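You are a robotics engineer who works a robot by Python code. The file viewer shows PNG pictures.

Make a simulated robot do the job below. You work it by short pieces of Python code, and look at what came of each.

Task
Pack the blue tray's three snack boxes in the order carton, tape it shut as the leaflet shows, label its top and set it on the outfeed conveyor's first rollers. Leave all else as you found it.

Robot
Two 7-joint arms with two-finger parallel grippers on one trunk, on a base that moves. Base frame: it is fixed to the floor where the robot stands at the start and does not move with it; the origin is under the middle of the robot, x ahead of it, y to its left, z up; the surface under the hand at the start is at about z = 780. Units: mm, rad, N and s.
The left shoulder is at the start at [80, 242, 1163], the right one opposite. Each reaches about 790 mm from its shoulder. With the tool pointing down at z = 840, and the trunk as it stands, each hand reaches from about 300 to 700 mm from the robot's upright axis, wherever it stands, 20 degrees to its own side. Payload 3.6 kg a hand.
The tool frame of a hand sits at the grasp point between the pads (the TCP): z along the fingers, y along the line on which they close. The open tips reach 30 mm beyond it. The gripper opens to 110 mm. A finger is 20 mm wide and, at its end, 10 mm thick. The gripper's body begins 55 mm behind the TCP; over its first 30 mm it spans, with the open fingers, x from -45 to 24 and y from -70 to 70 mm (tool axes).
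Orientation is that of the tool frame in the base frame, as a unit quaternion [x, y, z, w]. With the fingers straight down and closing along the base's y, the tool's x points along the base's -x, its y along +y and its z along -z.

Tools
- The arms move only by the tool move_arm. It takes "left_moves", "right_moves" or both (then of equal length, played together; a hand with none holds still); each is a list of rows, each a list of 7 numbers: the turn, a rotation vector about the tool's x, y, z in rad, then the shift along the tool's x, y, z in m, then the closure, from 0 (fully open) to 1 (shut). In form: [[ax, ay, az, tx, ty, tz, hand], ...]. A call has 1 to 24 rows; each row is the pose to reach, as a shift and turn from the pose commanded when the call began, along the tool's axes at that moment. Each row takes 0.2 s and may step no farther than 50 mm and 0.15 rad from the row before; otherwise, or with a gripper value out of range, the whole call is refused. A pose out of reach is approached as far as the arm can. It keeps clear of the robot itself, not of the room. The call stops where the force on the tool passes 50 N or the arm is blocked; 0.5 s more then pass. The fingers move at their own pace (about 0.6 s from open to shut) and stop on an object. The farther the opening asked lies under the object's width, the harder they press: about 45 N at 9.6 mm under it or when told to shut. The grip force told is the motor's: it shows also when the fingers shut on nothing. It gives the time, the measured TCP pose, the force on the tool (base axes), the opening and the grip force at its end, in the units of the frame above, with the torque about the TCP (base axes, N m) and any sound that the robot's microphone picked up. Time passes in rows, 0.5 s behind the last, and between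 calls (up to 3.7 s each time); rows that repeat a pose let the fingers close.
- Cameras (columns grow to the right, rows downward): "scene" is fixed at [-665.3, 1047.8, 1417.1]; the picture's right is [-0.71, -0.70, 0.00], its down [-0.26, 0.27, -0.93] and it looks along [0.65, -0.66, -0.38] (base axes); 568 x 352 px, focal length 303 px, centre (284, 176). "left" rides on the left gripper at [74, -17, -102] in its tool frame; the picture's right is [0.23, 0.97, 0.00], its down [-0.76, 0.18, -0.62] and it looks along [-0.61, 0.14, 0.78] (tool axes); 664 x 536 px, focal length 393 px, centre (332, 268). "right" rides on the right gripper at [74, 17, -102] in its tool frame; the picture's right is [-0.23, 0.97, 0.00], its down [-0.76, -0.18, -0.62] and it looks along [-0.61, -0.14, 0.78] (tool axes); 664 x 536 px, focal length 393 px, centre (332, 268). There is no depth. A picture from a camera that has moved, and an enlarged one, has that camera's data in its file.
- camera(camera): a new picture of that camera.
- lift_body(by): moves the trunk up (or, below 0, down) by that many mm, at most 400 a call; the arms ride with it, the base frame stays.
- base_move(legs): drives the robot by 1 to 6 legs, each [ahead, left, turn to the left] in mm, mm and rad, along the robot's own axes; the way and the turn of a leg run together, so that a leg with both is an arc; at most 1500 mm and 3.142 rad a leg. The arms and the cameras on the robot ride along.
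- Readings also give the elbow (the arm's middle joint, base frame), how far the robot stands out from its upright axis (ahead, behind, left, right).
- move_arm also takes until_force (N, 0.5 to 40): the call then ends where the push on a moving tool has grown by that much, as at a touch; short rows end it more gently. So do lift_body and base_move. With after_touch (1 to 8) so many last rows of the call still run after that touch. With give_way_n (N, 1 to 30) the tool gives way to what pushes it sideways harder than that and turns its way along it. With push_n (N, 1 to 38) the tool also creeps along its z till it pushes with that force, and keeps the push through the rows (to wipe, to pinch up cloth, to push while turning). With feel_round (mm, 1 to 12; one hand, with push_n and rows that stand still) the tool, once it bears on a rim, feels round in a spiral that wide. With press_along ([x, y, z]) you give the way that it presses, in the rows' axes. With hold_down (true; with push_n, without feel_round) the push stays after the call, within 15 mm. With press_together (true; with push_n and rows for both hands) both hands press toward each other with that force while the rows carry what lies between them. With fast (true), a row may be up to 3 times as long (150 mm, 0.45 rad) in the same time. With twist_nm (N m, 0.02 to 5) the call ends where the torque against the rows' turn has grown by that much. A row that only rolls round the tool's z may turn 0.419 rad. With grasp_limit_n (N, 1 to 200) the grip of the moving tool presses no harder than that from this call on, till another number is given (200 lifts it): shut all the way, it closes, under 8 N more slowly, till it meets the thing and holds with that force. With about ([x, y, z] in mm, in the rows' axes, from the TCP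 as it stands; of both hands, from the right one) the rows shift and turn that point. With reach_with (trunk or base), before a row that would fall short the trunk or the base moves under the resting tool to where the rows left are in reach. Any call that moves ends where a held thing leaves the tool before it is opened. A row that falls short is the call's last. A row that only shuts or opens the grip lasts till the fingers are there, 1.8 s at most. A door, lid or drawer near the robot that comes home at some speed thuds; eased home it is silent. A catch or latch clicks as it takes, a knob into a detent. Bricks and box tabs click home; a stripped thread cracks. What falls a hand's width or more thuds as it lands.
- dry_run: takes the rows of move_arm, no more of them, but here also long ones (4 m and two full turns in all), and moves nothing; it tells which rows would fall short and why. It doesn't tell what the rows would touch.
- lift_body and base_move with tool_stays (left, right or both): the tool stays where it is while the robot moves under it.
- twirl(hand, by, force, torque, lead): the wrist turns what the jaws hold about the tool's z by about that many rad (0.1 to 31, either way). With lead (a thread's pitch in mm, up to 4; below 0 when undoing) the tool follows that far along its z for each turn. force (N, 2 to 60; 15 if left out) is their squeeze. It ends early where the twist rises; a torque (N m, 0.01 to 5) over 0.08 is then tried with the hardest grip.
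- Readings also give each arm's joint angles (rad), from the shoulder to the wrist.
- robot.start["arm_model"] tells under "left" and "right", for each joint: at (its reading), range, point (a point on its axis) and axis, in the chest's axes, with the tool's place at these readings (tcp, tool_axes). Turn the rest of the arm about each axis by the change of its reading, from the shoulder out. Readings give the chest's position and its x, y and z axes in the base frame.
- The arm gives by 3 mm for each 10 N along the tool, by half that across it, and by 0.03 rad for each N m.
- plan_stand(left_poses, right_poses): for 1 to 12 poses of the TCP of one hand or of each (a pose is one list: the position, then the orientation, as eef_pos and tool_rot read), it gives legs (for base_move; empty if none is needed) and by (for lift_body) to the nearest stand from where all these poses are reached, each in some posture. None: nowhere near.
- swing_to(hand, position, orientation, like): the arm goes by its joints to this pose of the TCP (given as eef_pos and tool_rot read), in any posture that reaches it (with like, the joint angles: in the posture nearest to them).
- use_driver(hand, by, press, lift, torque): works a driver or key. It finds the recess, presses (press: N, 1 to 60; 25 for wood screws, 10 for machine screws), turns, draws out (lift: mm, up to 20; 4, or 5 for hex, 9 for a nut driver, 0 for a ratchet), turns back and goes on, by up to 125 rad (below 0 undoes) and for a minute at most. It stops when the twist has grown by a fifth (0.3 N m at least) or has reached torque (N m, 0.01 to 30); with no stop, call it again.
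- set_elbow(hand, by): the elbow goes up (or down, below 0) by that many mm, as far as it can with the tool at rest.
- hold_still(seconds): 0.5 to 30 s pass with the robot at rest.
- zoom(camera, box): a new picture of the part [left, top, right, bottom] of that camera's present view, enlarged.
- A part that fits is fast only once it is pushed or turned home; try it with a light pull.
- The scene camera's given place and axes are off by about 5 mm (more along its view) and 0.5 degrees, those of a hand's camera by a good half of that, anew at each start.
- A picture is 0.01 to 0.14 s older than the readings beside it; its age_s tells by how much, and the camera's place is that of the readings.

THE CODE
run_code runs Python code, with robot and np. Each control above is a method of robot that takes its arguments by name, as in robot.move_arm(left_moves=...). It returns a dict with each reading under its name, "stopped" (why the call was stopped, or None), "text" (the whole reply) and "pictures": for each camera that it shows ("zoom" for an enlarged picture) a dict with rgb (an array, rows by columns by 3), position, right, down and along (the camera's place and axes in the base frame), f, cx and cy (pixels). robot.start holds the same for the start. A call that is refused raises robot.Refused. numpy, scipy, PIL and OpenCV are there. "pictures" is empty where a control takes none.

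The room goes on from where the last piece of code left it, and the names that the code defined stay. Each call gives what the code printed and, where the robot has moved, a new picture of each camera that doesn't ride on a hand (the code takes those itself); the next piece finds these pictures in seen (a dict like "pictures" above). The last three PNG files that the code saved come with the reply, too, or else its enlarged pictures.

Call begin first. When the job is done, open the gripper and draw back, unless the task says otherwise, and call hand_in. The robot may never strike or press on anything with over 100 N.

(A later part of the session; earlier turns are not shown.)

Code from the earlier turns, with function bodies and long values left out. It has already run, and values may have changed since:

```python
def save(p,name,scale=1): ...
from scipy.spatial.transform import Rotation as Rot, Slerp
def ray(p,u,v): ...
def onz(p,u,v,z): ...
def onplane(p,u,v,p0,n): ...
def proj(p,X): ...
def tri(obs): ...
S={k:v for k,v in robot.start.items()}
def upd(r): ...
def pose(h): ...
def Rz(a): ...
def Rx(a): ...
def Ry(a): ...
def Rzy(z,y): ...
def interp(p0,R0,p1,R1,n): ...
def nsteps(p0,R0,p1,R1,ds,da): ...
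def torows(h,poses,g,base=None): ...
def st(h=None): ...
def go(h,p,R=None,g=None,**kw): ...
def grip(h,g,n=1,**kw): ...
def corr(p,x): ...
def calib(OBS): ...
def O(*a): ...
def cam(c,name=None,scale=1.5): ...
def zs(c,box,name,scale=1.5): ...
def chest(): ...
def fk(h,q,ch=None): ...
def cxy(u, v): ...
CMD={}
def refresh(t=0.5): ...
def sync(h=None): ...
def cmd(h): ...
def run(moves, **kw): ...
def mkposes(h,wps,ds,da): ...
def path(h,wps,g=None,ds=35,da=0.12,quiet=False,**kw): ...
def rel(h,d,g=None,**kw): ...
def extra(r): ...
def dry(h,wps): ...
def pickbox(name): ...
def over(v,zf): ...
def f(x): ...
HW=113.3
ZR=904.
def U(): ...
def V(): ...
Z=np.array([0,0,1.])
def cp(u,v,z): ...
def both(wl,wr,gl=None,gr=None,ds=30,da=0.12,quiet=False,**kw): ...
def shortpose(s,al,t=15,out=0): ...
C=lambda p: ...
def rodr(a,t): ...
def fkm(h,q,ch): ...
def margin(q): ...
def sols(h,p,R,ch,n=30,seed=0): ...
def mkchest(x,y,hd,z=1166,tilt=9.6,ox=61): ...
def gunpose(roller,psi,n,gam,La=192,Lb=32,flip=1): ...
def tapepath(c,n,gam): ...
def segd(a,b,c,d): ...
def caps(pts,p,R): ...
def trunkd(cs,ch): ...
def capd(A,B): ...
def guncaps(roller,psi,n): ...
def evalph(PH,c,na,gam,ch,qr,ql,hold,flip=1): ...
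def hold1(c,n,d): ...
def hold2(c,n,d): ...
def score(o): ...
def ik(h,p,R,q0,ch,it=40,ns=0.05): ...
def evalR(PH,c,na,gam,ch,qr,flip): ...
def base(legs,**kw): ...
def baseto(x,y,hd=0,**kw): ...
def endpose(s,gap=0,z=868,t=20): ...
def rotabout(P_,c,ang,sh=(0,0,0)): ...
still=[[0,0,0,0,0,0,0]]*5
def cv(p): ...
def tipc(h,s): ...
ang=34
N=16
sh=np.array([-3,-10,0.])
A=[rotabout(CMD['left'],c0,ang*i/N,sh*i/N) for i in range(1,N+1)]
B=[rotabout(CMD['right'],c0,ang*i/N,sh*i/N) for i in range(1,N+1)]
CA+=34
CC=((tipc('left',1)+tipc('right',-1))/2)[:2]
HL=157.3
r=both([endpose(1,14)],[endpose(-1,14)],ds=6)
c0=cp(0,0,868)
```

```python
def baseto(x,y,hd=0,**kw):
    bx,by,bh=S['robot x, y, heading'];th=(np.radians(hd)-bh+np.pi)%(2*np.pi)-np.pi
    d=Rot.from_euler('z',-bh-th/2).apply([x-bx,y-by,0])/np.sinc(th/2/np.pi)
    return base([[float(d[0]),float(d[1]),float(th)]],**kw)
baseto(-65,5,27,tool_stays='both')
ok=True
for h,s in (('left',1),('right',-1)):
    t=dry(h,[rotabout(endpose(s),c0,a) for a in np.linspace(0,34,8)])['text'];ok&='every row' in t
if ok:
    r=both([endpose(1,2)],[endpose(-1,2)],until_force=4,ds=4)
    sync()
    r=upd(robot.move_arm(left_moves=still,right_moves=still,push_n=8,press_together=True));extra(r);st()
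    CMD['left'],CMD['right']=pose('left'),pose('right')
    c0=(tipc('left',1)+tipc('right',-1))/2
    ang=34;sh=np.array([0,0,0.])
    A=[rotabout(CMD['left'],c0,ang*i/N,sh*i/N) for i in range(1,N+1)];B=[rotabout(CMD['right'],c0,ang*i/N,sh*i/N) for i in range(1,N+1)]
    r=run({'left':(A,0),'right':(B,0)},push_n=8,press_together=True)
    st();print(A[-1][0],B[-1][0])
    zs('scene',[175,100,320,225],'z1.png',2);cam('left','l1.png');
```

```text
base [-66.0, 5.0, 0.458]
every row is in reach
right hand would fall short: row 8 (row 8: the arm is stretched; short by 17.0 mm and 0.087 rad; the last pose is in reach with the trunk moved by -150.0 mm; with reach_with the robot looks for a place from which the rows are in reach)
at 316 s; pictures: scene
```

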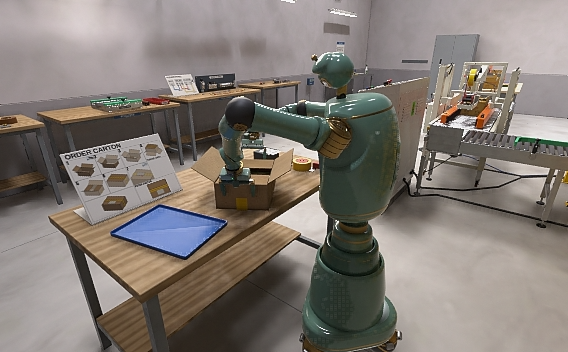

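```python
ang=31;sh=np.array([-4,-16,0.])
ok=True
for h,s in (('left',1),('right',-1)):
    t=dry(h,[rotabout(endpose(s),c0,a*ang,a*sh) for a in np.linspace(0,1,8)])['text'];ok&='every row' in t
if ok:
    r=both([endpose(1,2)],[endpose(-1,2)],until_force=4,ds=4)
    sync()
    r=upd(robot.move_arm(left_moves=still,right_moves=still,push_n=8,press_together=True));extra(r);st()
    CMD['left'],CMD['right']=pose('left'),pose('right')
    c0=(tipc('left',1)+tipc('right',-1))/2
    A=[rotabout(CMD['left'],c0,ang*i/N,sh*i/N) for i in range(1,N+1)];B=[rotabout(CMD['right'],c0,ang*i/N,sh*i/N) for i in range(1,N+1)]
    r=run({'left':(A,0),'right':(B,0)},push_n=8,press_together=True)
    st();print(A[-1][0],B[-1][0])
    zs('scene',[175,100,320,225],'z1.png',2);cam('left','l1.png');
```

```text
every row is in reach
every row is in reach
left [268.4 378.7 892.4] z [0.23, -0.25, -0.94] y [0.75, 0.66, 0.0] F [0.1, -0.4, -0.3] T [-0.02, -0.01, 0.04] w 110.0 gf 0.1
right [506.3 105.5 891.1] z [-0.23, 0.26, -0.94] y [0.75, 0.66, -0.0] F [0.5, 0.4, -0.1] T [0.02, -0.03, 0.04] w 110.2 gf 0.0
left [269.9 375.6 892.7] z [0.22, -0.25, -0.94] y [0.75, 0.66, 0.0] F [-5.4, 7.3, 0.5] T [0.2, 0.13, -0.13] w 110.0 gf 0.1
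right [503.4 106.9 891.4] z [-0.22, 0.26, -0.94] y [0.76, 0.66, 0.0] F [4.3, -4.8, 0.6] T [-0.11, -0.07, -0.06] w 110.2 gf 0.1
left [213.9 280.1 892.3] z [0.31, -0.11, -0.94] y [0.31, 0.95, -0.0] F [-7.7, 3.0, -0.1] T [0.07, 0.2, -0.2] w 109.7 gf 0.0
right [553.4 172.8 890.4] z [-0.31, 0.11, -0.94] y [0.31, 0.95, 0.0] F [7.5, -2.0, 0.2] T [-0.02, -0.19, -0.1] w 110.2 gf 0.0
[213.4 280.3 892.7] [552.  170.3 891.4]
at 326 s; pictures: scene, z1.png, l1.png
```

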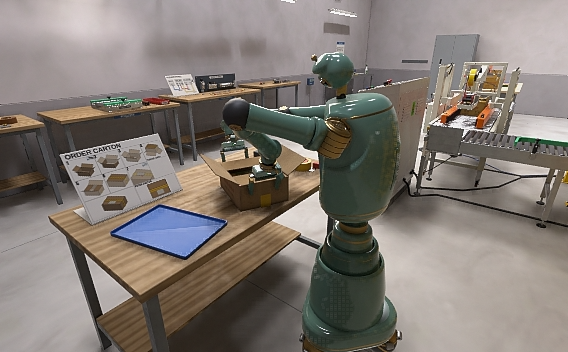

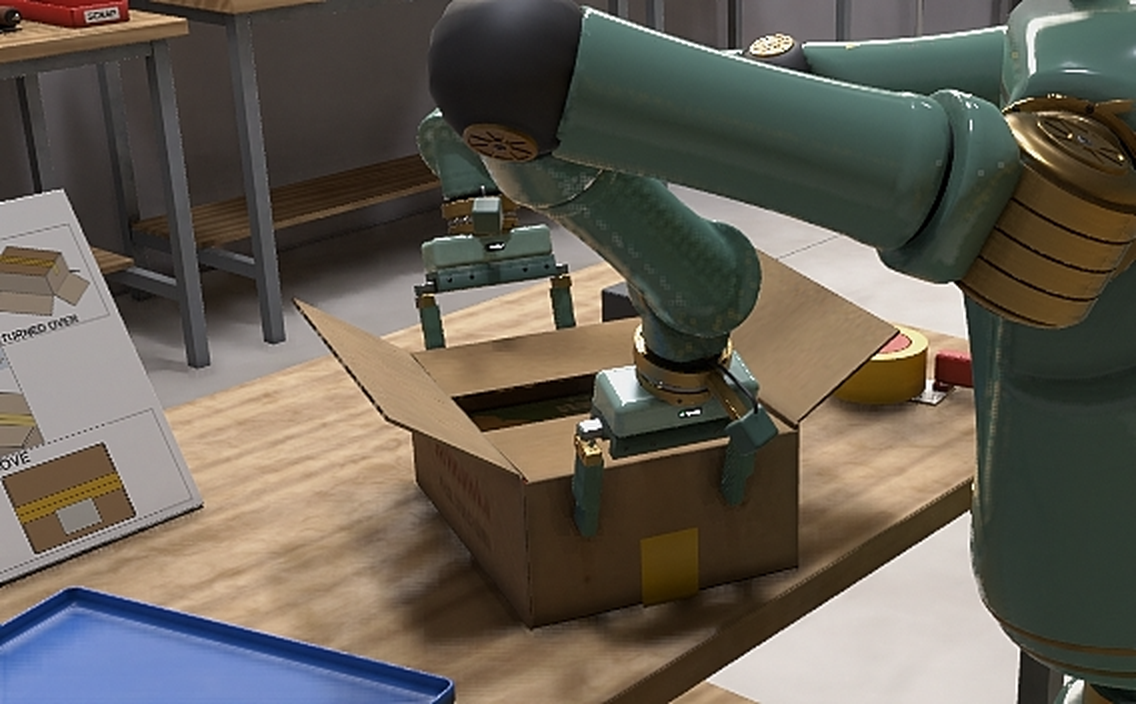

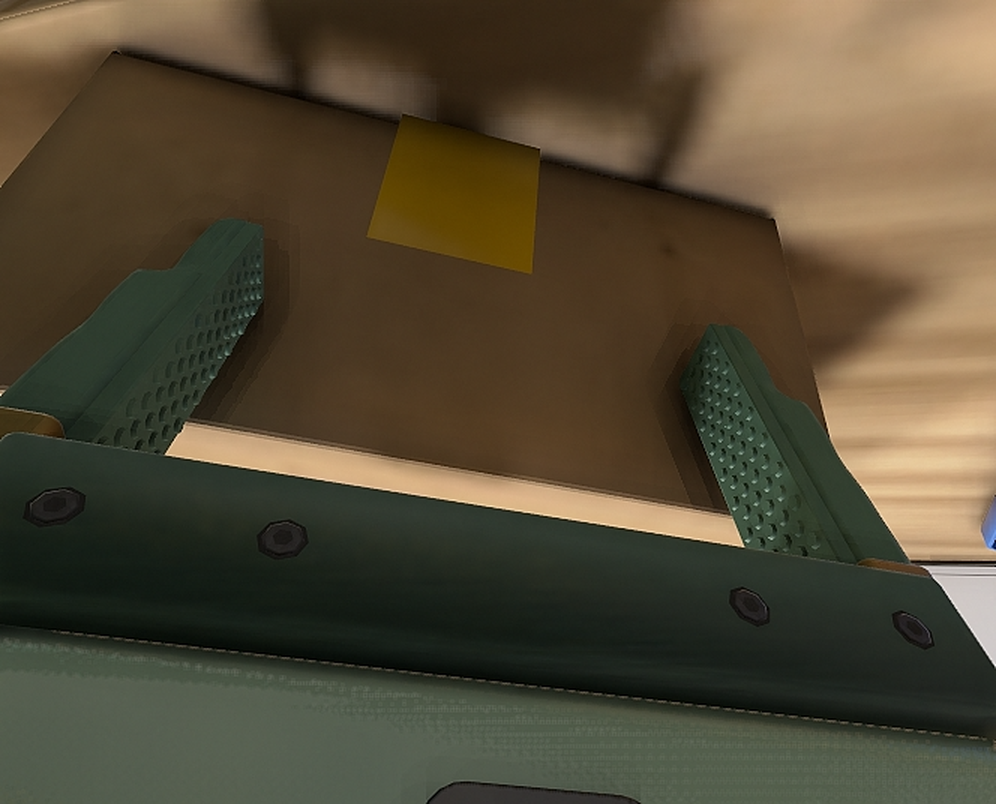

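```python
k2=cam('left')
CA+=31;CC=((tipc('left',1)+tipc('right',-1))/2)[:2];print(CC,CA)
wp=tipc('left',1)
for u,v in [(115,51),(775,217),(403,114),(540,149),(368,236),(532,274)]: print(cv(onplane(k2,u/1.5,v/1.5,wp,V())))
r=both([endpose(1,12)],[endpose(-1,5,880)],ds=6)
r=both([(cmd('left')[0]+[30,0,180],None)],[(cmd('right')[0]+[-30,-10,180],None)])
```

```text
[383.6 226.5] 72.05
[-126.6  158.7  783.5]
[ 97.8 158.7 783.9]
[-37.8 158.7 778.6]
[  9.7 158.7 778.9]
[-37.4 158.7 837.9]
[ 10.2 158.7 838.4]
left [204.3 284.2 894.4] z [0.33, -0.11, -0.94] y [0.3, 0.95, -0.0] F [-0.1, 0.1, -0.5] T [0.0, -0.04, 0.0] w 110.0 gf 0.0
right [553.5 170.7 905. ] z [-0.34, 0.1, -0.94] y [0.3, 0.95, -0.0] F [-0.1, 0.2, 0.4] T [-0.02, 0.05, 0.0] w 110.2 gf 0.1
left [ 232.   285.8 1074.5] z [0.33, -0.11, -0.94] y [0.3, 0.95, 0.0] F [0.2, 0.5, 0.2] T [0.02, 0.02, -0.01] w 110.0 gf 0.1
right [ 527.6  161.2 1085.8] z [-0.34, 0.1, -0.94] y [0.3, 0.95, -0.0] F [0.2, 0.7, -0.4] T [0.02, 0.01, 0.0] w 110.2 gf 0.1
at 331 s; pictures: scene
```

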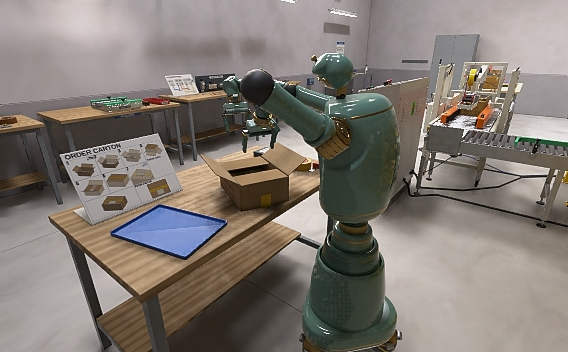

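```python
CC=cxy(-14,0);print(CC)
baseto(-100,215,0)
def longpose(s,al,t=30,out=0,v=0,rad=82):
    i=-s*U();t=np.radians(t);a=np.radians(al)
    f=np.sin(t)*i-np.cos(t)*Z;e=np.cos(t)*i+np.sin(t)*Z
    h=cp(s*HW,v,ZR+2);d=-np.sin(a)*i+np.cos(a)*Z
    n=-np.cos(a)*i-np.sin(a)*Z
    c=h+113*d+(113-rad)*f if a>t else h+rad*d+2*n
    tcp=c-30*f-10*e-out*i
    if al<-90+np.degrees(t): tcp=tcp+n*20*np.sin(np.radians(-90-al)+t)*0.8
    return tcp,Rzy(f,-V())
pL,RL=longpose(1,58,out=25);pR,RR=longpose(-1,58,out=25);print(pL,pR,RL.as_matrix()[:,0])
st()
dry('left',[(pL+[0,0,100],RL)]+[longpose(1,a) for a in (58,30,0,-30,-60,-90)])
dry('right',[(pR+[0,0,100],RR)]+[longpose(-1,a) for a in (58,30,0,-30,-60,-90)]);
```

```text
[379.3 213.1]
base [-101.9, 213.8, 0.008]
[454.  443.6 960. ] [304.6 -17.3 960. ] [ 0.3  0.8 -0.5]
left [ 290.2  333.8 1076.4] z [0.25, -0.25, -0.94] y [0.69, 0.72, -0.0] F [-0.5, 0.1, 0.2] T [0.0, 0.04, 0.0] w 110.0 gf 0.0
right [ 501.3   93.1 1085.5] z [-0.26, 0.24, -0.94] y [0.69, 0.72, -0.0] F [0.0, 0.4, 0.6] T [-0.03, 0.01, 0.02] w 110.2 gf 0.1
left hand would fall short: row 6, 7 (row 6: joint 1, 2 at its end (1 is at the shoulder); short by 26.0 mm and 0.0 rad; another posture of the arm reaches the last pose; with reach_with the robot looks for a place from which the rows are in reach)
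every row is in reach
at 335 s; pictures: scene
```

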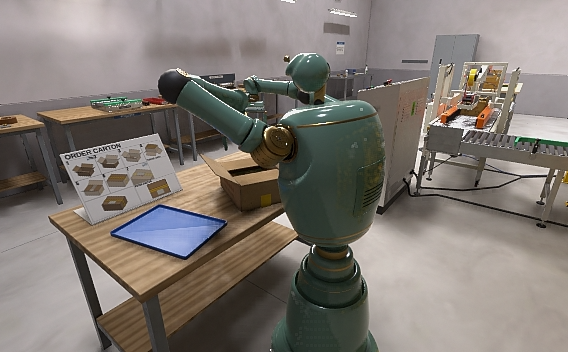

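```python
print(S['left_joint angles'],S['right_joint angles'])
def track(h,poses,q0,ch):
    q=q0;m=9;er=0;ez=9999;qs=[];td=999
    for p,R in poses:
        q,e,pts=ik(h,np.array(p,float),R,q,ch,it=25);m=min(m,margin(q));er=max(er,e);ez=min(ez,pts[3][2]);qs.append(q);td=min(td,trunkd(caps(pts,p,R),ch))
    return m,er,ez,td,qs
def options(h,poses,ch=None,n=40):
    ch=ch or chest();out=[]
    for q,pts in sols(h,*poses[0],ch,n=n):
        m,er,ez,td,qs=track(h,poses,q,ch);out.append((m,er,ez,td,qs,pts[3]))
    out.sort(key=lambda o:-o[0])
    for i,o in enumerate(out): print(i,'m %.2f err %.1f ez %.0f td %.0f'%o[:4],np.round(o[4][0],2).tolist(),np.round(o[4][-1],2).tolist(),o[5])
    return out
PL=[(pL+[0,0,110],RL)]+[longpose(1,a) for a in (58,30,0,-30,-60,-90)]
op=options('left',PL)
```

```text
[-0.536, 2.412, 1.045, 2.334, 2.169, -1.122, 0.99] [2.047, 0.22, -1.852, 0.735, -1.635, 2.18, -2.599]
0 m 0.59 err 0.0 ez 1181 td 126 [2.15, 0.72, -1.98, 1.28, -1.26, 1.74, 1.16] [1.89, 0.5, -1.93, 1.61, -1.29, 1.12, 1.81] [ 215.4  643.8 1238.1]
1 m 0.57 err 0.0 ez 1017 td 121 [1.61, 0.7, -1.04, 1.28, -2.12, 2.29, 1.1] [1.23, 0.42, -0.97, 1.61, -2.27, 1.93, 1.65] [ 234.2  638.5 1130.2]
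2 m 0.17 err 0.0 ez 1023 td 122 [1.61, 0.7, -1.03, 1.28, 2.7, -2.29, -0.37] [1.25, 0.44, -1.0, 1.61, 2.13, -1.9, -0.25] [ 234.3  638.4 1130. ]
3 m 0.00 err 160.5 ez 1237 td 1 [2.26, -0.37, 2.18, 1.28, -1.06, -2.27, -1.77] [2.13, -0.4, 2.57, 1.28, -1.29, -1.85, -1.94] [ 251.4  367.3 1281. ]
4 m 0.00 err 31.6 ez 1203 td 120 [-0.87, 2.47, 0.94, 1.29, -1.07, 1.65, 1.11] [-1.15, 2.57, 1.11, 1.73, -1.21, 1.0, 1.83] [ 212.8  633.6 1262.9]
5 m 0.00 err 157.1 ez 1217 td 12 [2.25, -0.38, 2.16, 1.28, 0.45, 2.29, -0.29] [2.06, -0.4, 2.57, 1.12, 0.67, 1.84, 0.17] [ 252.3  365.1 1277.7]
6 m 0.00 err 31.6 ez 1197 td 127 [-1.11, 2.39, 1.37, 1.29, 2.86, -1.83, -0.8] [-1.15, 2.57, 1.11, 1.73, 2.47, -1.0, -0.78] [ 218.4  649.5 1214.2]
at 335 s; pictures: none, as the robot has not moved
```

```python
pf=np.array([330,600,1150.])
r=go('left',pf,RL,g=0.5)
q,e,pts=ik('left',pf,RL,op[0][4][0],chest());print(np.round(q,2).tolist(),e)
def swing(h,p,R,like=None):
    kw={} if like is None else dict(like=[float(x) for x in like])
    try:
        r=upd(robot.swing_to(hand=h,position=[float(x) for x in p],orientation=[float(x) for x in R.as_quat()],**kw));extra(r);sync();st(h);print(S[h+'_joint angles'],S[h+'_elbow']);return True
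    except robot.Refused as ex:
        print('refused',ex);return False
swing('left',pf,RL,q)
```

```text
> left hand out of reach, approached as far as the arm can: row 8 (row 8: joint 5 at its end (1 is at the shoulder); short by 22.0 mm and 0.087 rad)
left [ 319.   524.6 1129.3] z [-0.01, -0.46, -0.89] y [1.0, 0.0, -0.02] F [-0.3, 0.2, 0.5] T [0.03, -0.03, -0.02] w 55.9 gf 0.1
[2.42, 1.22, -1.92, 1.53, -1.67, 2.32, 0.84] 0.012901347461300125
left [ 306.2  586.4 1092.7] z [0.53, -0.57, -0.63] y [0.62, -0.24, 0.75] F [0.7, 0.2, 0.2] T [0.0, -0.03, 0.0] w 55.9 gf 0.0
[0.103, 2.58, -0.635, 2.157, -2.14, -0.853, 3.03] [10.5, 638.6, 1419.6]
at 347 s; pictures: scene
```

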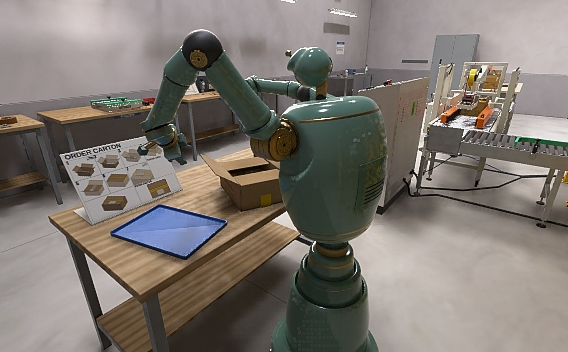

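```python
r=refresh(1);print(r['text'])
print(RL.as_quat().tolist(),RL.as_matrix()[:,2].tolist())
print(fk('left',S['left_joint angles'])[0])
```

```text
clock: 350.1
left_eef_pos: [306.2, 586.3, 1092.7]
left_tool_rot: [0.782, 0.449, 0.099, 0.42]
left_contact_force: [0.0, -0.5, 0.4]
left_mean force: [0.01, -0.02, -0.29]
left_ft_torque: [-0.01, -0.01, -0.03]
left_grip_width: 55.9
left_grasp_force: 0.1
left_joint angles: [0.103, 2.58, -0.635, 2.157, -2.14, -0.853, 3.03]
left_elbow: [10.5, 638.6, 1419.6]
right_eef_pos: [501.2, 93.2, 1085.6]
right_tool_rot: [0.367, 0.913, 0.065, -0.167]
right_contact_force: [0.9, 0.0, 1.2]
right_mean force: [0.24, -0.05, -0.18]
right_ft_torque: [0.0, 0.01, 0.01]
right_grip_width: 110.2
right_grasp_force: 0.2
right_joint angles: [1.974, 0.209, -1.785, 0.703, -1.716, 2.185, -2.613]
right_elbow: [280.8, -61.9, 1236.3]
trunk travel left (down, up): [-283.0, 480.0]
robot x, y, heading: [-101.9, 213.7, 0.008]
stands out: [703.0, 305.0, 537.0, 350.0]
chest position: [-42.8, 214.8, 1171.1]
chest axes: [[0.9865, 0.0076, -0.1634], [-0.0077, 1.0, -0.0001], [0.1634, 0.0014, 0.9866]]
[0.7812026036872021, 0.5680978735082148, -0.2093226067830761, 0.15222136642836426] [-0.15409346171812588, -0.47566291116264714, -0.8660254037844387]
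[ 306.7  587.8 1094.4]
at 350 s; pictures: scene
```

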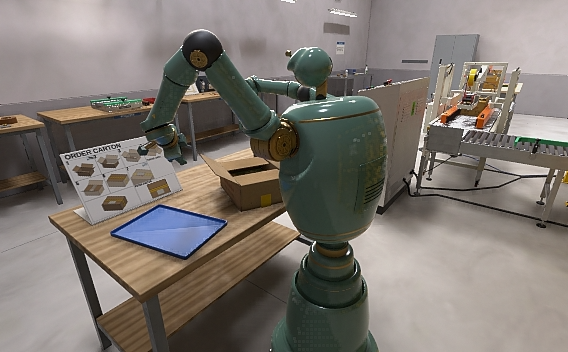

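```python
qa=np.array(S['left_joint angles']);ch=chest()
def jpath(h,qs,n=6):
    for a,b in zip(qs[:-1],qs[1:]):
        for t in np.linspace(0,1,n,endpoint=False):
            q=a+(b-a)*t;p,T,pts,_=fkm(h,q,ch);print(np.round(q,2).tolist(),p,np.round(T[:,2],1).tolist(),'el',pts[3],'td',round(trunkd(caps(pts,p,Rot.from_matrix(T)),ch)))
qt=np.array([2.3,1.1,-1.92,1.5,-1.67,2.2,0.9])
jpath('left',[qa,qt],12)
```

```text
[0.1, 2.58, -0.64, 2.16, -2.14, -0.85, 3.03] [ 306.7  587.8 1094.4] [0.5, -0.6, -0.6] el [  12.1  637.5 1421.1] td 82
[0.29, 2.46, -0.74, 2.1, -2.1, -0.6, 2.85] [ 329.5  665.1 1115.8] [0.8, -0.4, -0.5] el [ -33.7  669.  1398.2] td 97
[0.47, 2.33, -0.85, 2.05, -2.06, -0.34, 2.68] [ 333.   738.1 1120.5] [0.9, -0.1, -0.5] el [ -69.   696.9 1364.4] td 111
[0.65, 2.21, -0.96, 1.99, -2.02, -0.09, 2.5] [ 327.4  795.6 1104.4] [0.9, 0.1, -0.5] el [ -91.   720.6 1323.5] td 124
[0.84, 2.09, -1.06, 1.94, -1.98, 0.16, 2.32] [ 322.8  829.7 1071.9] [0.8, 0.2, -0.5] el [ -98.5  739.9 1280. ] td 135
[1.02, 1.96, -1.17, 1.88, -1.94, 0.42, 2.14] [ 325.4  837.6 1032.4] [0.8, 0.2, -0.6] el [ -91.6  754.5 1238.7] td 143
[1.2, 1.84, -1.28, 1.83, -1.9, 0.67, 1.96] [336.4 821.3 997.4] [0.7, 0.1, -0.7] el [ -71.8  764.3 1203.8] td 148
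[1.38, 1.72, -1.38, 1.77, -1.87, 0.93, 1.79] [352.3 786.7 975.9] [0.6, 0.0, -0.8] el [ -41.9  769.2 1178.9] td 152
[1.57, 1.59, -1.49, 1.72, -1.83, 1.18, 1.61] [367.7 741.6 972.8] [0.4, -0.1, -0.9] el [  -5.7  769.2 1166.6] td 155
[1.75, 1.47, -1.6, 1.66, -1.79, 1.44, 1.43] [378.1 693.8 989.3] [0.3, -0.2, -0.9] el [  32.7  764.4 1168.2] td 157
[1.93, 1.35, -1.71, 1.61, -1.75, 1.69, 1.26] [ 380.3  648.9 1023.7] [0.1, -0.3, -0.9] el [  68.7  755.  1183.5] td 157
[2.12, 1.22, -1.81, 1.55, -1.71, 1.95, 1.08] [ 373.3  609.7 1072.9] [-0.0, -0.4, -0.9] el [  98.3  741.1 1211.1] td 154
at 350 s; pictures: none, as the robot has not moved
```

```python
WP=[np.array(w) for w in ([0.6,2.3,-0.75,2.0,-2.05,-0.4,2.6],[1.05,2.0,-0.9,1.9,-1.95,0.4,2.2],[1.5,1.7,-1.1,1.8,-1.9,1.0,1.8],[1.9,1.35,-1.45,1.65,-1.8,1.6,1.3],[2.3,1.1,-1.92,1.5,-1.67,2.2,0.9])]
jpath('left',[qa]+WP,2)
def jswing(h,q):
    p,T,_,_=fkm(h,q,chest());R=Rot.from_matrix(T)
    ok=swing(h,p,R,q)
    e=np.abs(np.array(S[h+'_joint angles'])-q).max();print('joint err',round(e,2),'pos err',round(np.linalg.norm(pose(h)[0]-p)))
    return ok and np.linalg.norm(pose(h)[0]-p)<15 and e<0.7
for w in WP:
    if not jswing('left',w): break
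```

```text
[0.1, 2.58, -0.64, 2.16, -2.14, -0.85, 3.03] [ 306.7  587.8 1094.4] [0.5, -0.6, -0.6] el [  12.1  637.5 1421.1] td 82
[0.35, 2.44, -0.69, 2.08, -2.09, -0.63, 2.82] [ 343.7  654.9 1155.9] [0.8, -0.4, -0.4] el [ -47.3  671.9 1394.6] td 98
[0.6, 2.3, -0.75, 2.0, -2.05, -0.4, 2.6] [ 357.8  721.6 1209.7] [1.0, -0.2, -0.2] el [ -89.6  701.9 1352.1] td 114
[0.82, 2.15, -0.82, 1.95, -2.0, 0.0, 2.4] [ 359.5  789.7 1205. ] [1.0, 0.1, -0.2] el [-105.8  728.7 1300.9] td 129
[1.05, 2.0, -0.9, 1.9, -1.95, 0.4, 2.2] [ 361.3  820.7 1177.6] [0.9, 0.2, -0.3] el [-100.7  749.1 1251.1] td 140
[1.27, 1.85, -1.0, 1.85, -1.92, 0.7, 2.0] [ 376.6  810.6 1151.3] [0.9, 0.2, -0.5] el [ -76.7  762.8 1209.9] td 147
[1.5, 1.7, -1.1, 1.8, -1.9, 1.0, 1.8] [ 397.4  771.8 1140.2] [0.8, 0.0, -0.6] el [ -38.8  769.1 1184.3] td 152
[1.7, 1.52, -1.27, 1.72, -1.85, 1.3, 1.55] [ 415.3  709.1 1107.8] [0.6, -0.2, -0.7] el [  14.6  767.2 1175.1] td 156
[1.9, 1.35, -1.45, 1.65, -1.8, 1.6, 1.3] [ 416.8  640.5 1105.3] [0.4, -0.3, -0.9] el [  67.   755.3 1187.4] td 157
[2.1, 1.23, -1.68, 1.58, -1.74, 1.9, 1.1] [ 389.8  601.7 1106.1] [0.1, -0.4, -0.9] el [  97.9  741.1 1212.5] td 154
left [ 357.8  721.4 1209.9] z [0.95, -0.2, -0.24] y [0.21, -0.15, 0.97] F [0.5, -0.2, 0.1] T [-0.03, -0.01, 0.0] w 55.9 gf 0.0
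[0.559, 2.335, -0.749, 1.998, -1.969, -0.449, 2.569] [-83.6, 694.7, 1361.2]
joint err 0.08 pos err 0
left [ 361.4  820.6 1178.7] z [0.92, 0.2, -0.34] y [0.3, 0.22, 0.93] F [0.2, 0.8, -0.4] T [-0.02, 0.02, -0.01] w 55.9 gf 0.0
[1.073, 1.995, -0.908, 1.901, -1.95, 0.415, 2.185] [-102.7, 748.3, 1247.2]
joint err 0.02 pos err 1
left [ 397.   772.2 1138.3] z [0.82, 0.02, -0.58] y [0.54, 0.33, 0.77] F [0.2, -0.4, 0.6] T [0.03, 0.01, -0.03] w 55.9 gf 0.0
[1.428, 1.71, -1.04, 1.806, -1.885, 0.979, 1.812] [-41.7, 768.6, 1183.5]
joint err 0.07 pos err 2
left [ 416.4  640.4 1102.6] z [0.4, -0.32, -0.86] y [0.9, -0.03, 0.43] F [-0.4, 0.1, 0.0] T [0.01, 0.02, 0.0] w 55.9 gf 0.1
[1.805, 1.349, -1.339, 1.655, -1.829, 1.628, 1.297] [67.2, 753.7, 1179.4]
joint err 0.11 pos err 1
left [ 357.7  574.8 1132.1] z [-0.18, -0.38, -0.91] y [0.94, -0.35, -0.04] F [-1.0, -0.4, -0.2] T [0.03, -0.01, 0.0] w 55.9 gf 0.0
[2.278, 1.105, -1.881, 1.506, -1.693, 2.22, 0.904] [120.8, 723.5, 1244.3]
joint err 0.04 pos err 1
at 363 s; pictures: scene
```

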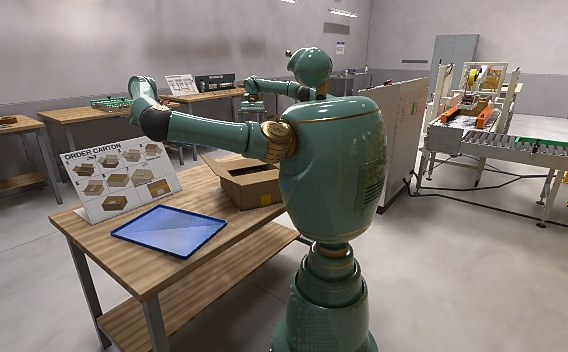

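```python
r=path('left',[(pL+[0,0,130],RL)],g=0.35)
k3=cam('left','l1.png')
r=path('right',[(pR+[0,0,130],RR)],g=0.35)
k4=cam('right','r1.png')
sync()
print(proj(k3,[cp(HW,HL,780),cp(HW,-HL,780),cp(HW+96,HL,965),cp(HW+96,-HL,965)])*1.5)
print(proj(k4,[cp(-HW,HL,ZR),cp(-HW,-HL,ZR),cp(-HW-96,HL,965),cp(-HW-96,-HL,965)])*1.5)
dry('left',[(pL,RL)]+[longpose(1,a) for a in (58,30,0,-30,-60,-90)])
dry('right',[(pR,RR)]+[longpose(-1,a) for a in (58,30,0,-30,-60,-90)]);
print(S['left_elbow'],S['right_elbow'])
```

```text
left [ 452.7  443.6 1088.1] z [-0.16, -0.47, -0.87] y [0.95, -0.31, -0.0] F [0.3, -0.3, -0.7] T [0.03, 0.03, 0.03] w 71.8 gf 0.1
right [ 306.   -17.9 1089.7] z [0.16, 0.48, -0.87] y [0.95, -0.31, 0.0] F [0.2, -0.1, 0.8] T [-0.01, 0.03, 0.0] w 71.9 gf 0.1
[[245.4 -76.1]
 [747.7  69. ]
 [ 13.6 -46.6]
 [914.  194.6]]
[[193.  150.2]
 [818.1 -16. ]
 [168.  336.1]
 [917.1 172.9]]
every row is in reach
every row is in reach
[218.0, 645.6, 1224.7] [89.9, -317.3, 1181.0]
at 370 s; pictures: scene, l1.png, r1.png
```

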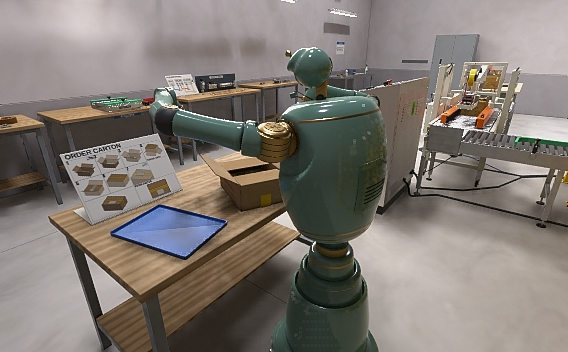

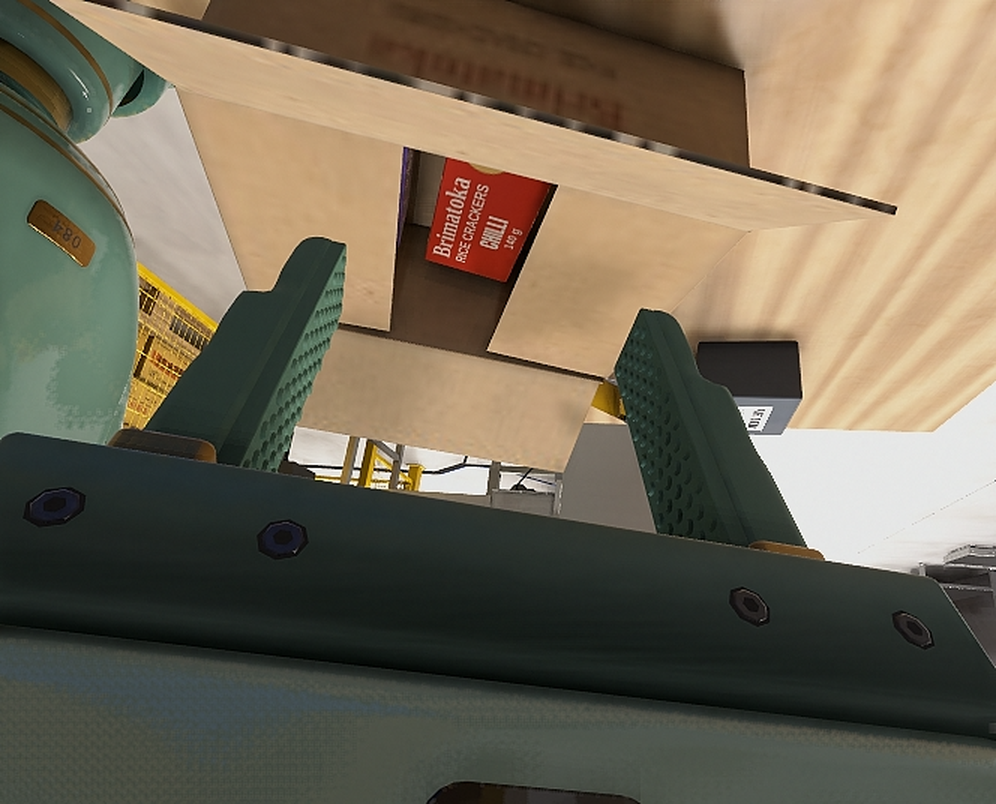

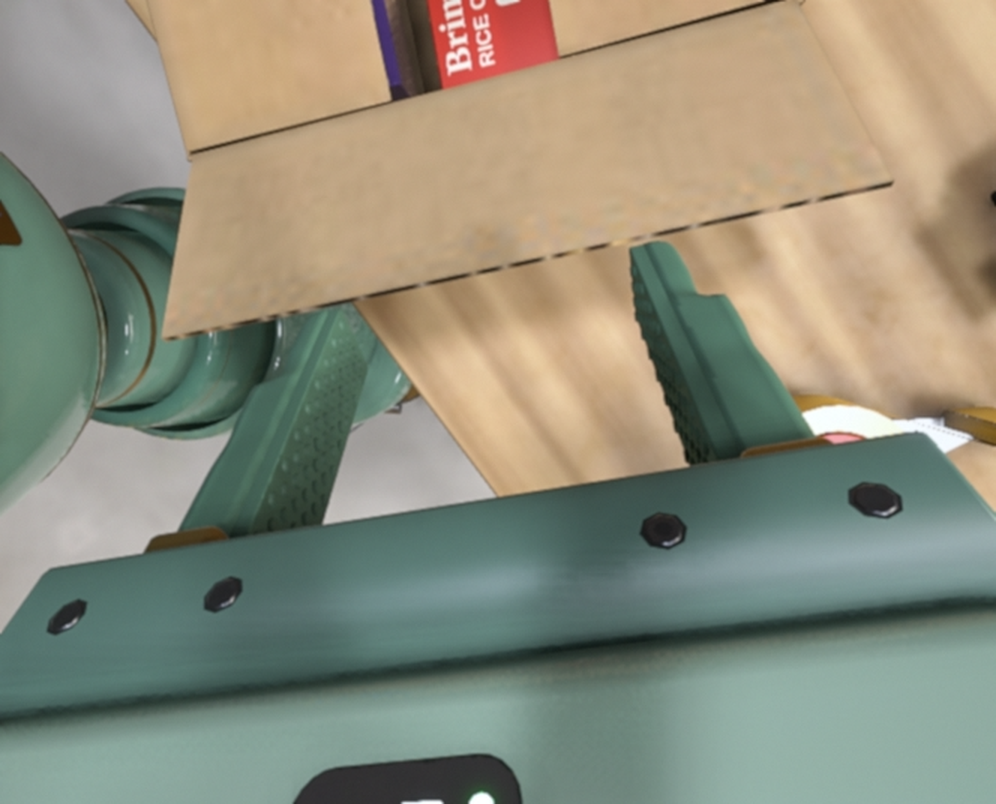

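```python
a1,b1=longpose(1,58,out=38),longpose(-1,58,out=38)
r=both([(a1[0]+[0,0,70],None)],[(b1[0]+[0,0,70],None)],quiet=True)
r=both([a1],[b1],until_force=4)
if not r['bad']:
    als=[58,50,40,30,20,10,0]
    r=both([longpose(1,a) for a in als],[longpose(-1,a) for a in als],until_force=9,ds=20)
if not r['bad']:
    als=[-10,-20,-30,-40,-50,-60,-70]
    r=both([longpose(1,a) for a in als],[longpose(-1,a) for a in als],until_force=9,ds=20)
refresh(1);st();print(S['left_elbow'],S['right_elbow'])
zs('scene',[190,110,320,225],'z1.png',2);cam('left','l1.png');cam('right','r1.png');
```

```text
left [456.8 455.8 958.9] z [-0.16, -0.47, -0.87] y [0.95, -0.31, -0.0] F [-0.4, 0.7, 0.1] T [0.0, 0.0, 0.01] w 71.8 gf 0.0
right [299.7 -30.  958.2] z [0.16, 0.47, -0.87] y [0.95, -0.31, 0.0] F [0.1, 0.1, 0.3] T [0.0, -0.03, 0.0] w 71.9 gf 0.1
left [ 422.7  345.4 1007.6] z [-0.15, -0.47, -0.87] y [0.95, -0.31, -0.0] F [0.7, 2.5, -1.1] T [0.02, -0.03, -0.07] w 71.8 gf 0.0
right [ 335.1   81.1 1007.6] z [0.16, 0.47, -0.87] y [0.95, -0.31, 0.0] F [-0.8, -2.0, 0.6] T [-0.01, 0.01, 0.02] w 71.9 gf 0.1
left [396.2 272.8 961.2] z [-0.15, -0.47, -0.87] y [0.95, -0.31, 0.0] F [1.7, 2.1, 3.9] T [0.06, 0.06, 0.02] w 71.8 gf 0.1
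right [359.5 154.4 961.7] z [0.16, 0.48, -0.86] y [0.95, -0.31, -0.0] F [-1.8, -4.2, 3.7] T [-0.06, 0.04, -0.02] w 71.9 gf 0.1
left [396.2 272.7 961.1] z [-0.15, -0.47, -0.87] y [0.95, -0.31, 0.0] F [1.3, 3.4, 5.0] T [0.08, 0.03, -0.03] w 71.8 gf 0.0
right [359.5 154.4 961.6] z [0.16, 0.48, -0.86] y [0.95, -0.31, -0.0] F [-2.2, -3.2, 3.8] T [-0.08, 0.05, -0.05] w 71.9 gf 0.1
[256.5, 593.9, 1156.2] [231.9, -209.1, 1125.3]
at 389 s; pictures: scene, z1.png, l1.png, r1.png
```

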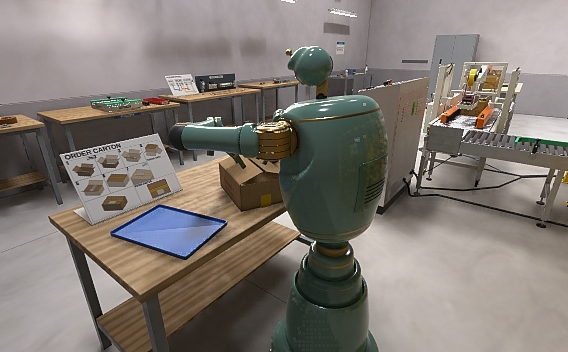

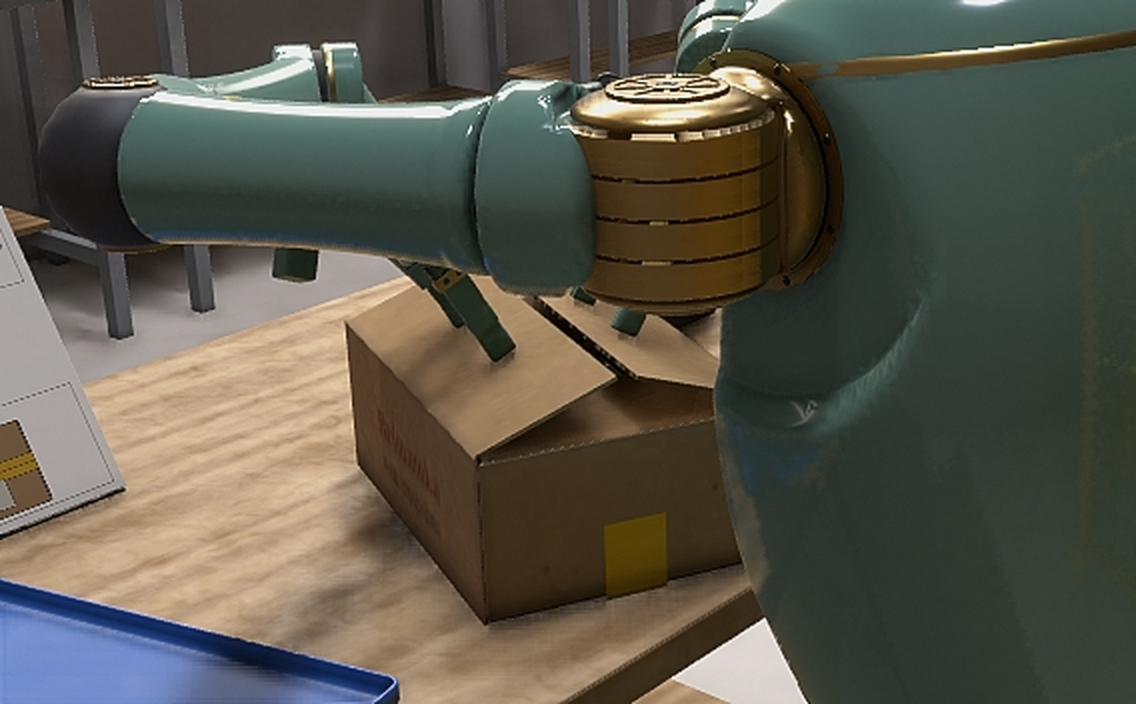

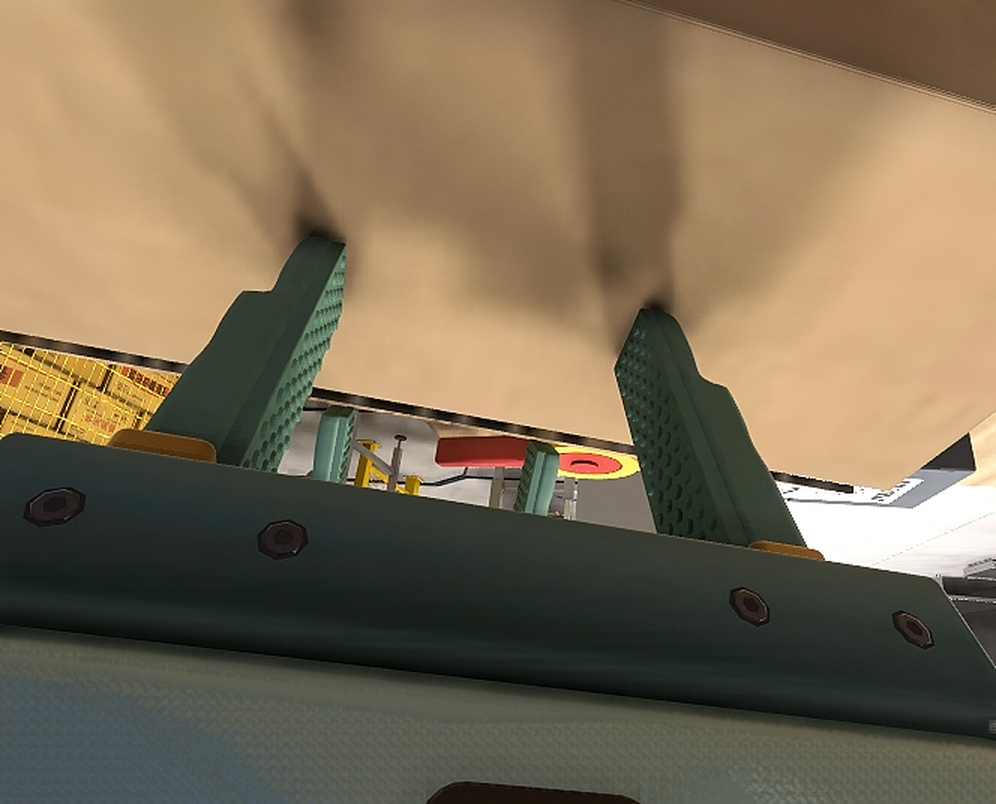

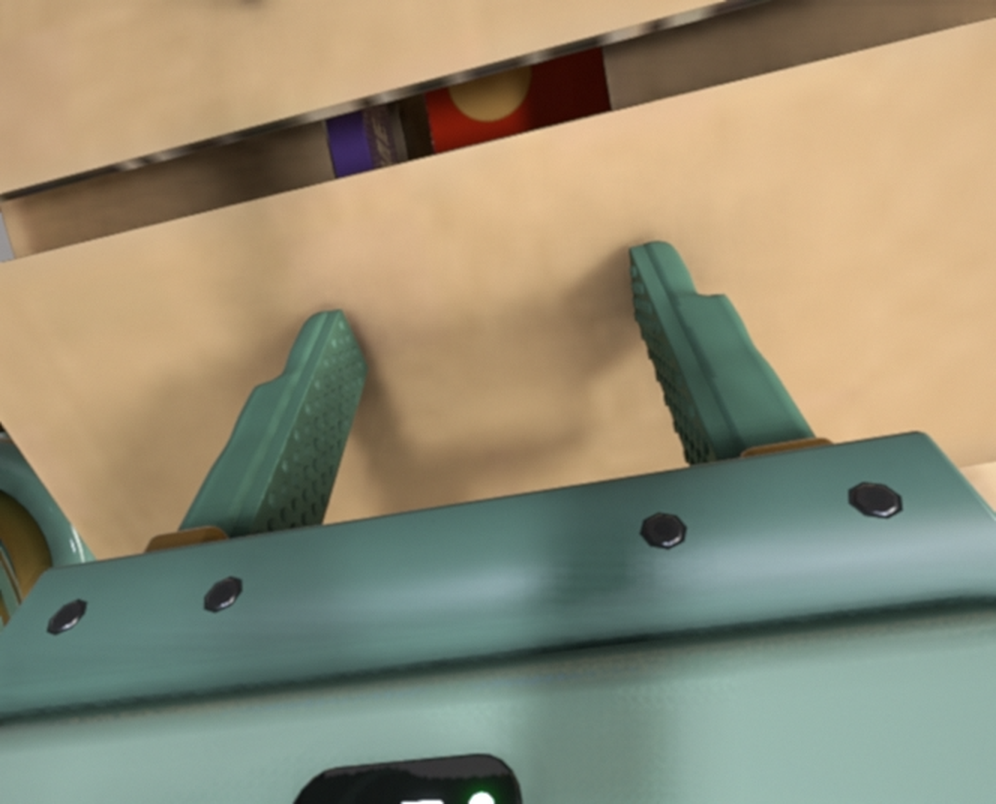

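```python
def meanF():
    r=refresh(1);return np.array(r['left_mean force']),np.array(r['right_mean force'])
for a in (-76,-81,-85,-88,-90,-92,-94):
    r=both([longpose(1,a)],[longpose(-1,a)],until_force=6,ds=4,quiet=True)
    fl,fr=meanF();print(a,pose('left')[0],pose('right')[0],fl,fr)
    if r['bad'] or max(fl[2],fr[2])>11: break
zs('scene',[190,130,320,225],'z1.png',2);cam('left','l1.png');cam('right','r1.png');
```

```text
-76 [396.7 269.7 955.4] [359.1 157.3 955.9] [1.3 3.5 4. ] [-1.2 -3.2  3.4]
-81 [395.7 269.6 948.7] [360.1 158.9 950.1] [1.3 2.3 4.1] [-0.9 -1.8  4.3]
-85 [395.2 267.8 944.9] [360.1 159.6 945.2] [0.3 2.5 3.8] [-1.5 -1.3  4. ]
-88 [395.8 266.1 941.5] [360.3 160.5 940.7] [-0.3  1.8  4. ] [-1.3 -1.1  3.4]
-90 [395.2 265.8 940.7] [360.3 160.5 940.2] [0.2 2.3 7. ] [-0.9 -1.5  6.5]
STOPPED: stopped in row 1 (right hand): the force on the tool changed by as much as was asked; the commanded pose now lies on the row's line, as far along as the tool got
  > stopped in row 1 (right hand): the force on the tool changed by as much as was asked; the commanded pose now lies on the row's line, as far along as the tool got
-92 [396.  265.6 942.3] [360.8 159.6 941.4] [-0.4  1.2  3.1] [ 0.6 -0.1  2.3]
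at 403 s; pictures: scene, z1.png, l1.png, r1.png
```

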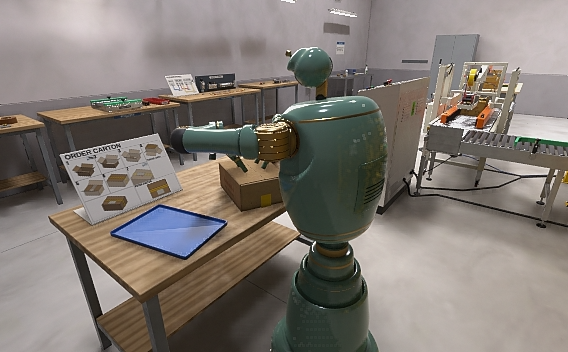

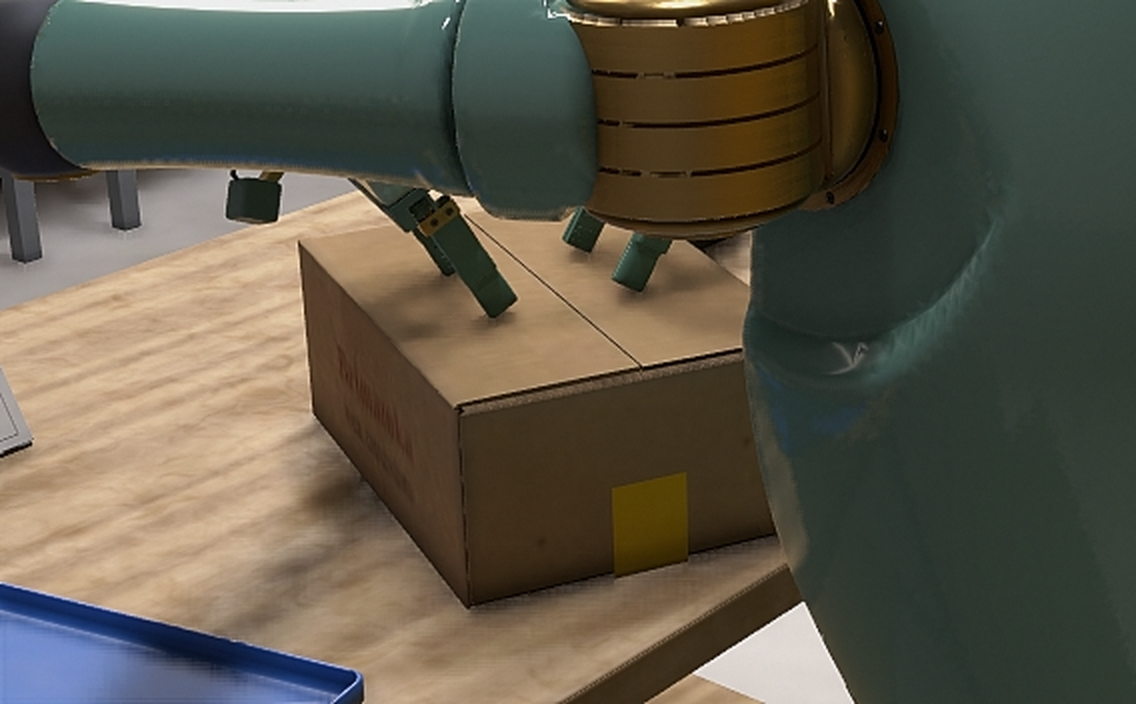

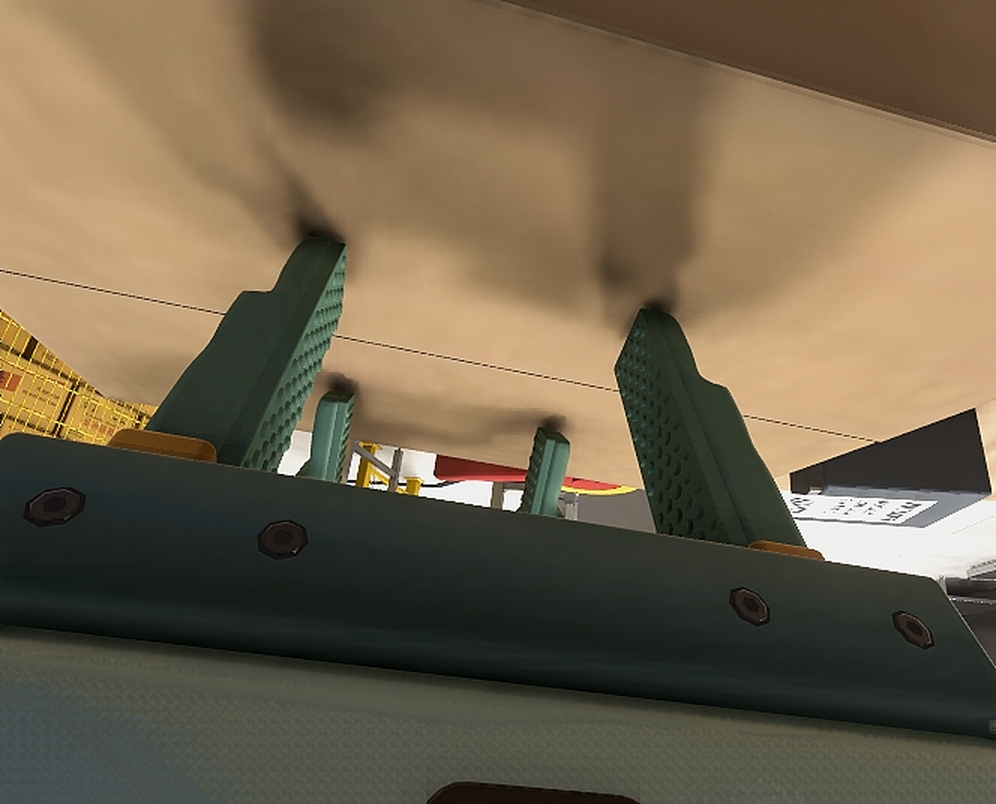

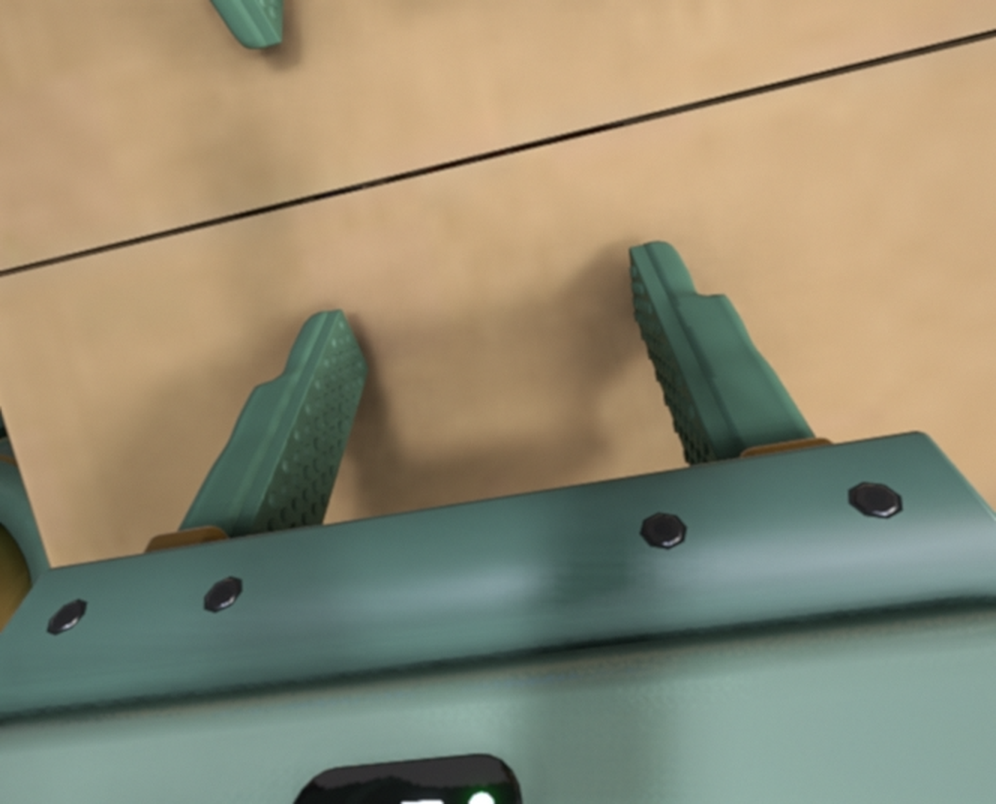

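```python
ZT=910.
kr=cam('right');kl=cam('left')
print([cv(onz(kr,u/1.5,v/1.5,ZT)) for u,v in [(0,272),(995,33)]],[cv(onz(kl,u/1.5,v/1.5,ZT)) for u,v in [(0,270),(876,441)]])
refresh(5)
for a in (-80,-70,-60,-45):
    r=both([longpose(1,a)],[longpose(-1,a)],ds=5,quiet=True)
    fl,fr=meanF();print(a,fl,fr)
r=both([(cmd('left')[0]+60*U()+80*Z,None)],[(cmd('right')[0]-60*U()+80*Z,None)])
zs('scene',[190,130,320,225],'z1.png',2);k5=cam('left','l1.png');k6=cam('right','r1.png');
```

```text
[array([ -1.4, 139.3, 910. ]), array([  -2. , -123.3,  910. ])] [array([  0.2, 134.9, 910. ]), array([   0.8, -147.8,  910. ])]
-80 [-0.3 -1.2  2.8] [-0.6 -0.5  2.2]
-70 [0.1 0.7 0.6] [ 0.4 -0.2  0.7]
-60 [-0.   0.2  0.1] [ 0.2  0.1 -0.2]
-45 [-0.  -0.  -0.2] [ 0.  -0.1  0. ]
left [ 421.5  347.7 1063.4] z [-0.15, -0.48, -0.87] y [0.95, -0.31, 0.0] F [0.6, -0.9, -0.6] T [0.03, 0.01, 0.01] w 71.8 gf 0.1
right [ 336.3   81.5 1064. ] z [0.16, 0.47, -0.87] y [0.95, -0.31, 0.0] F [0.0, 0.6, -0.3] T [-0.02, 0.0, -0.01] w 71.9 gf 0.1
at 420 s; pictures: scene, z1.png, l1.png, r1.png
```

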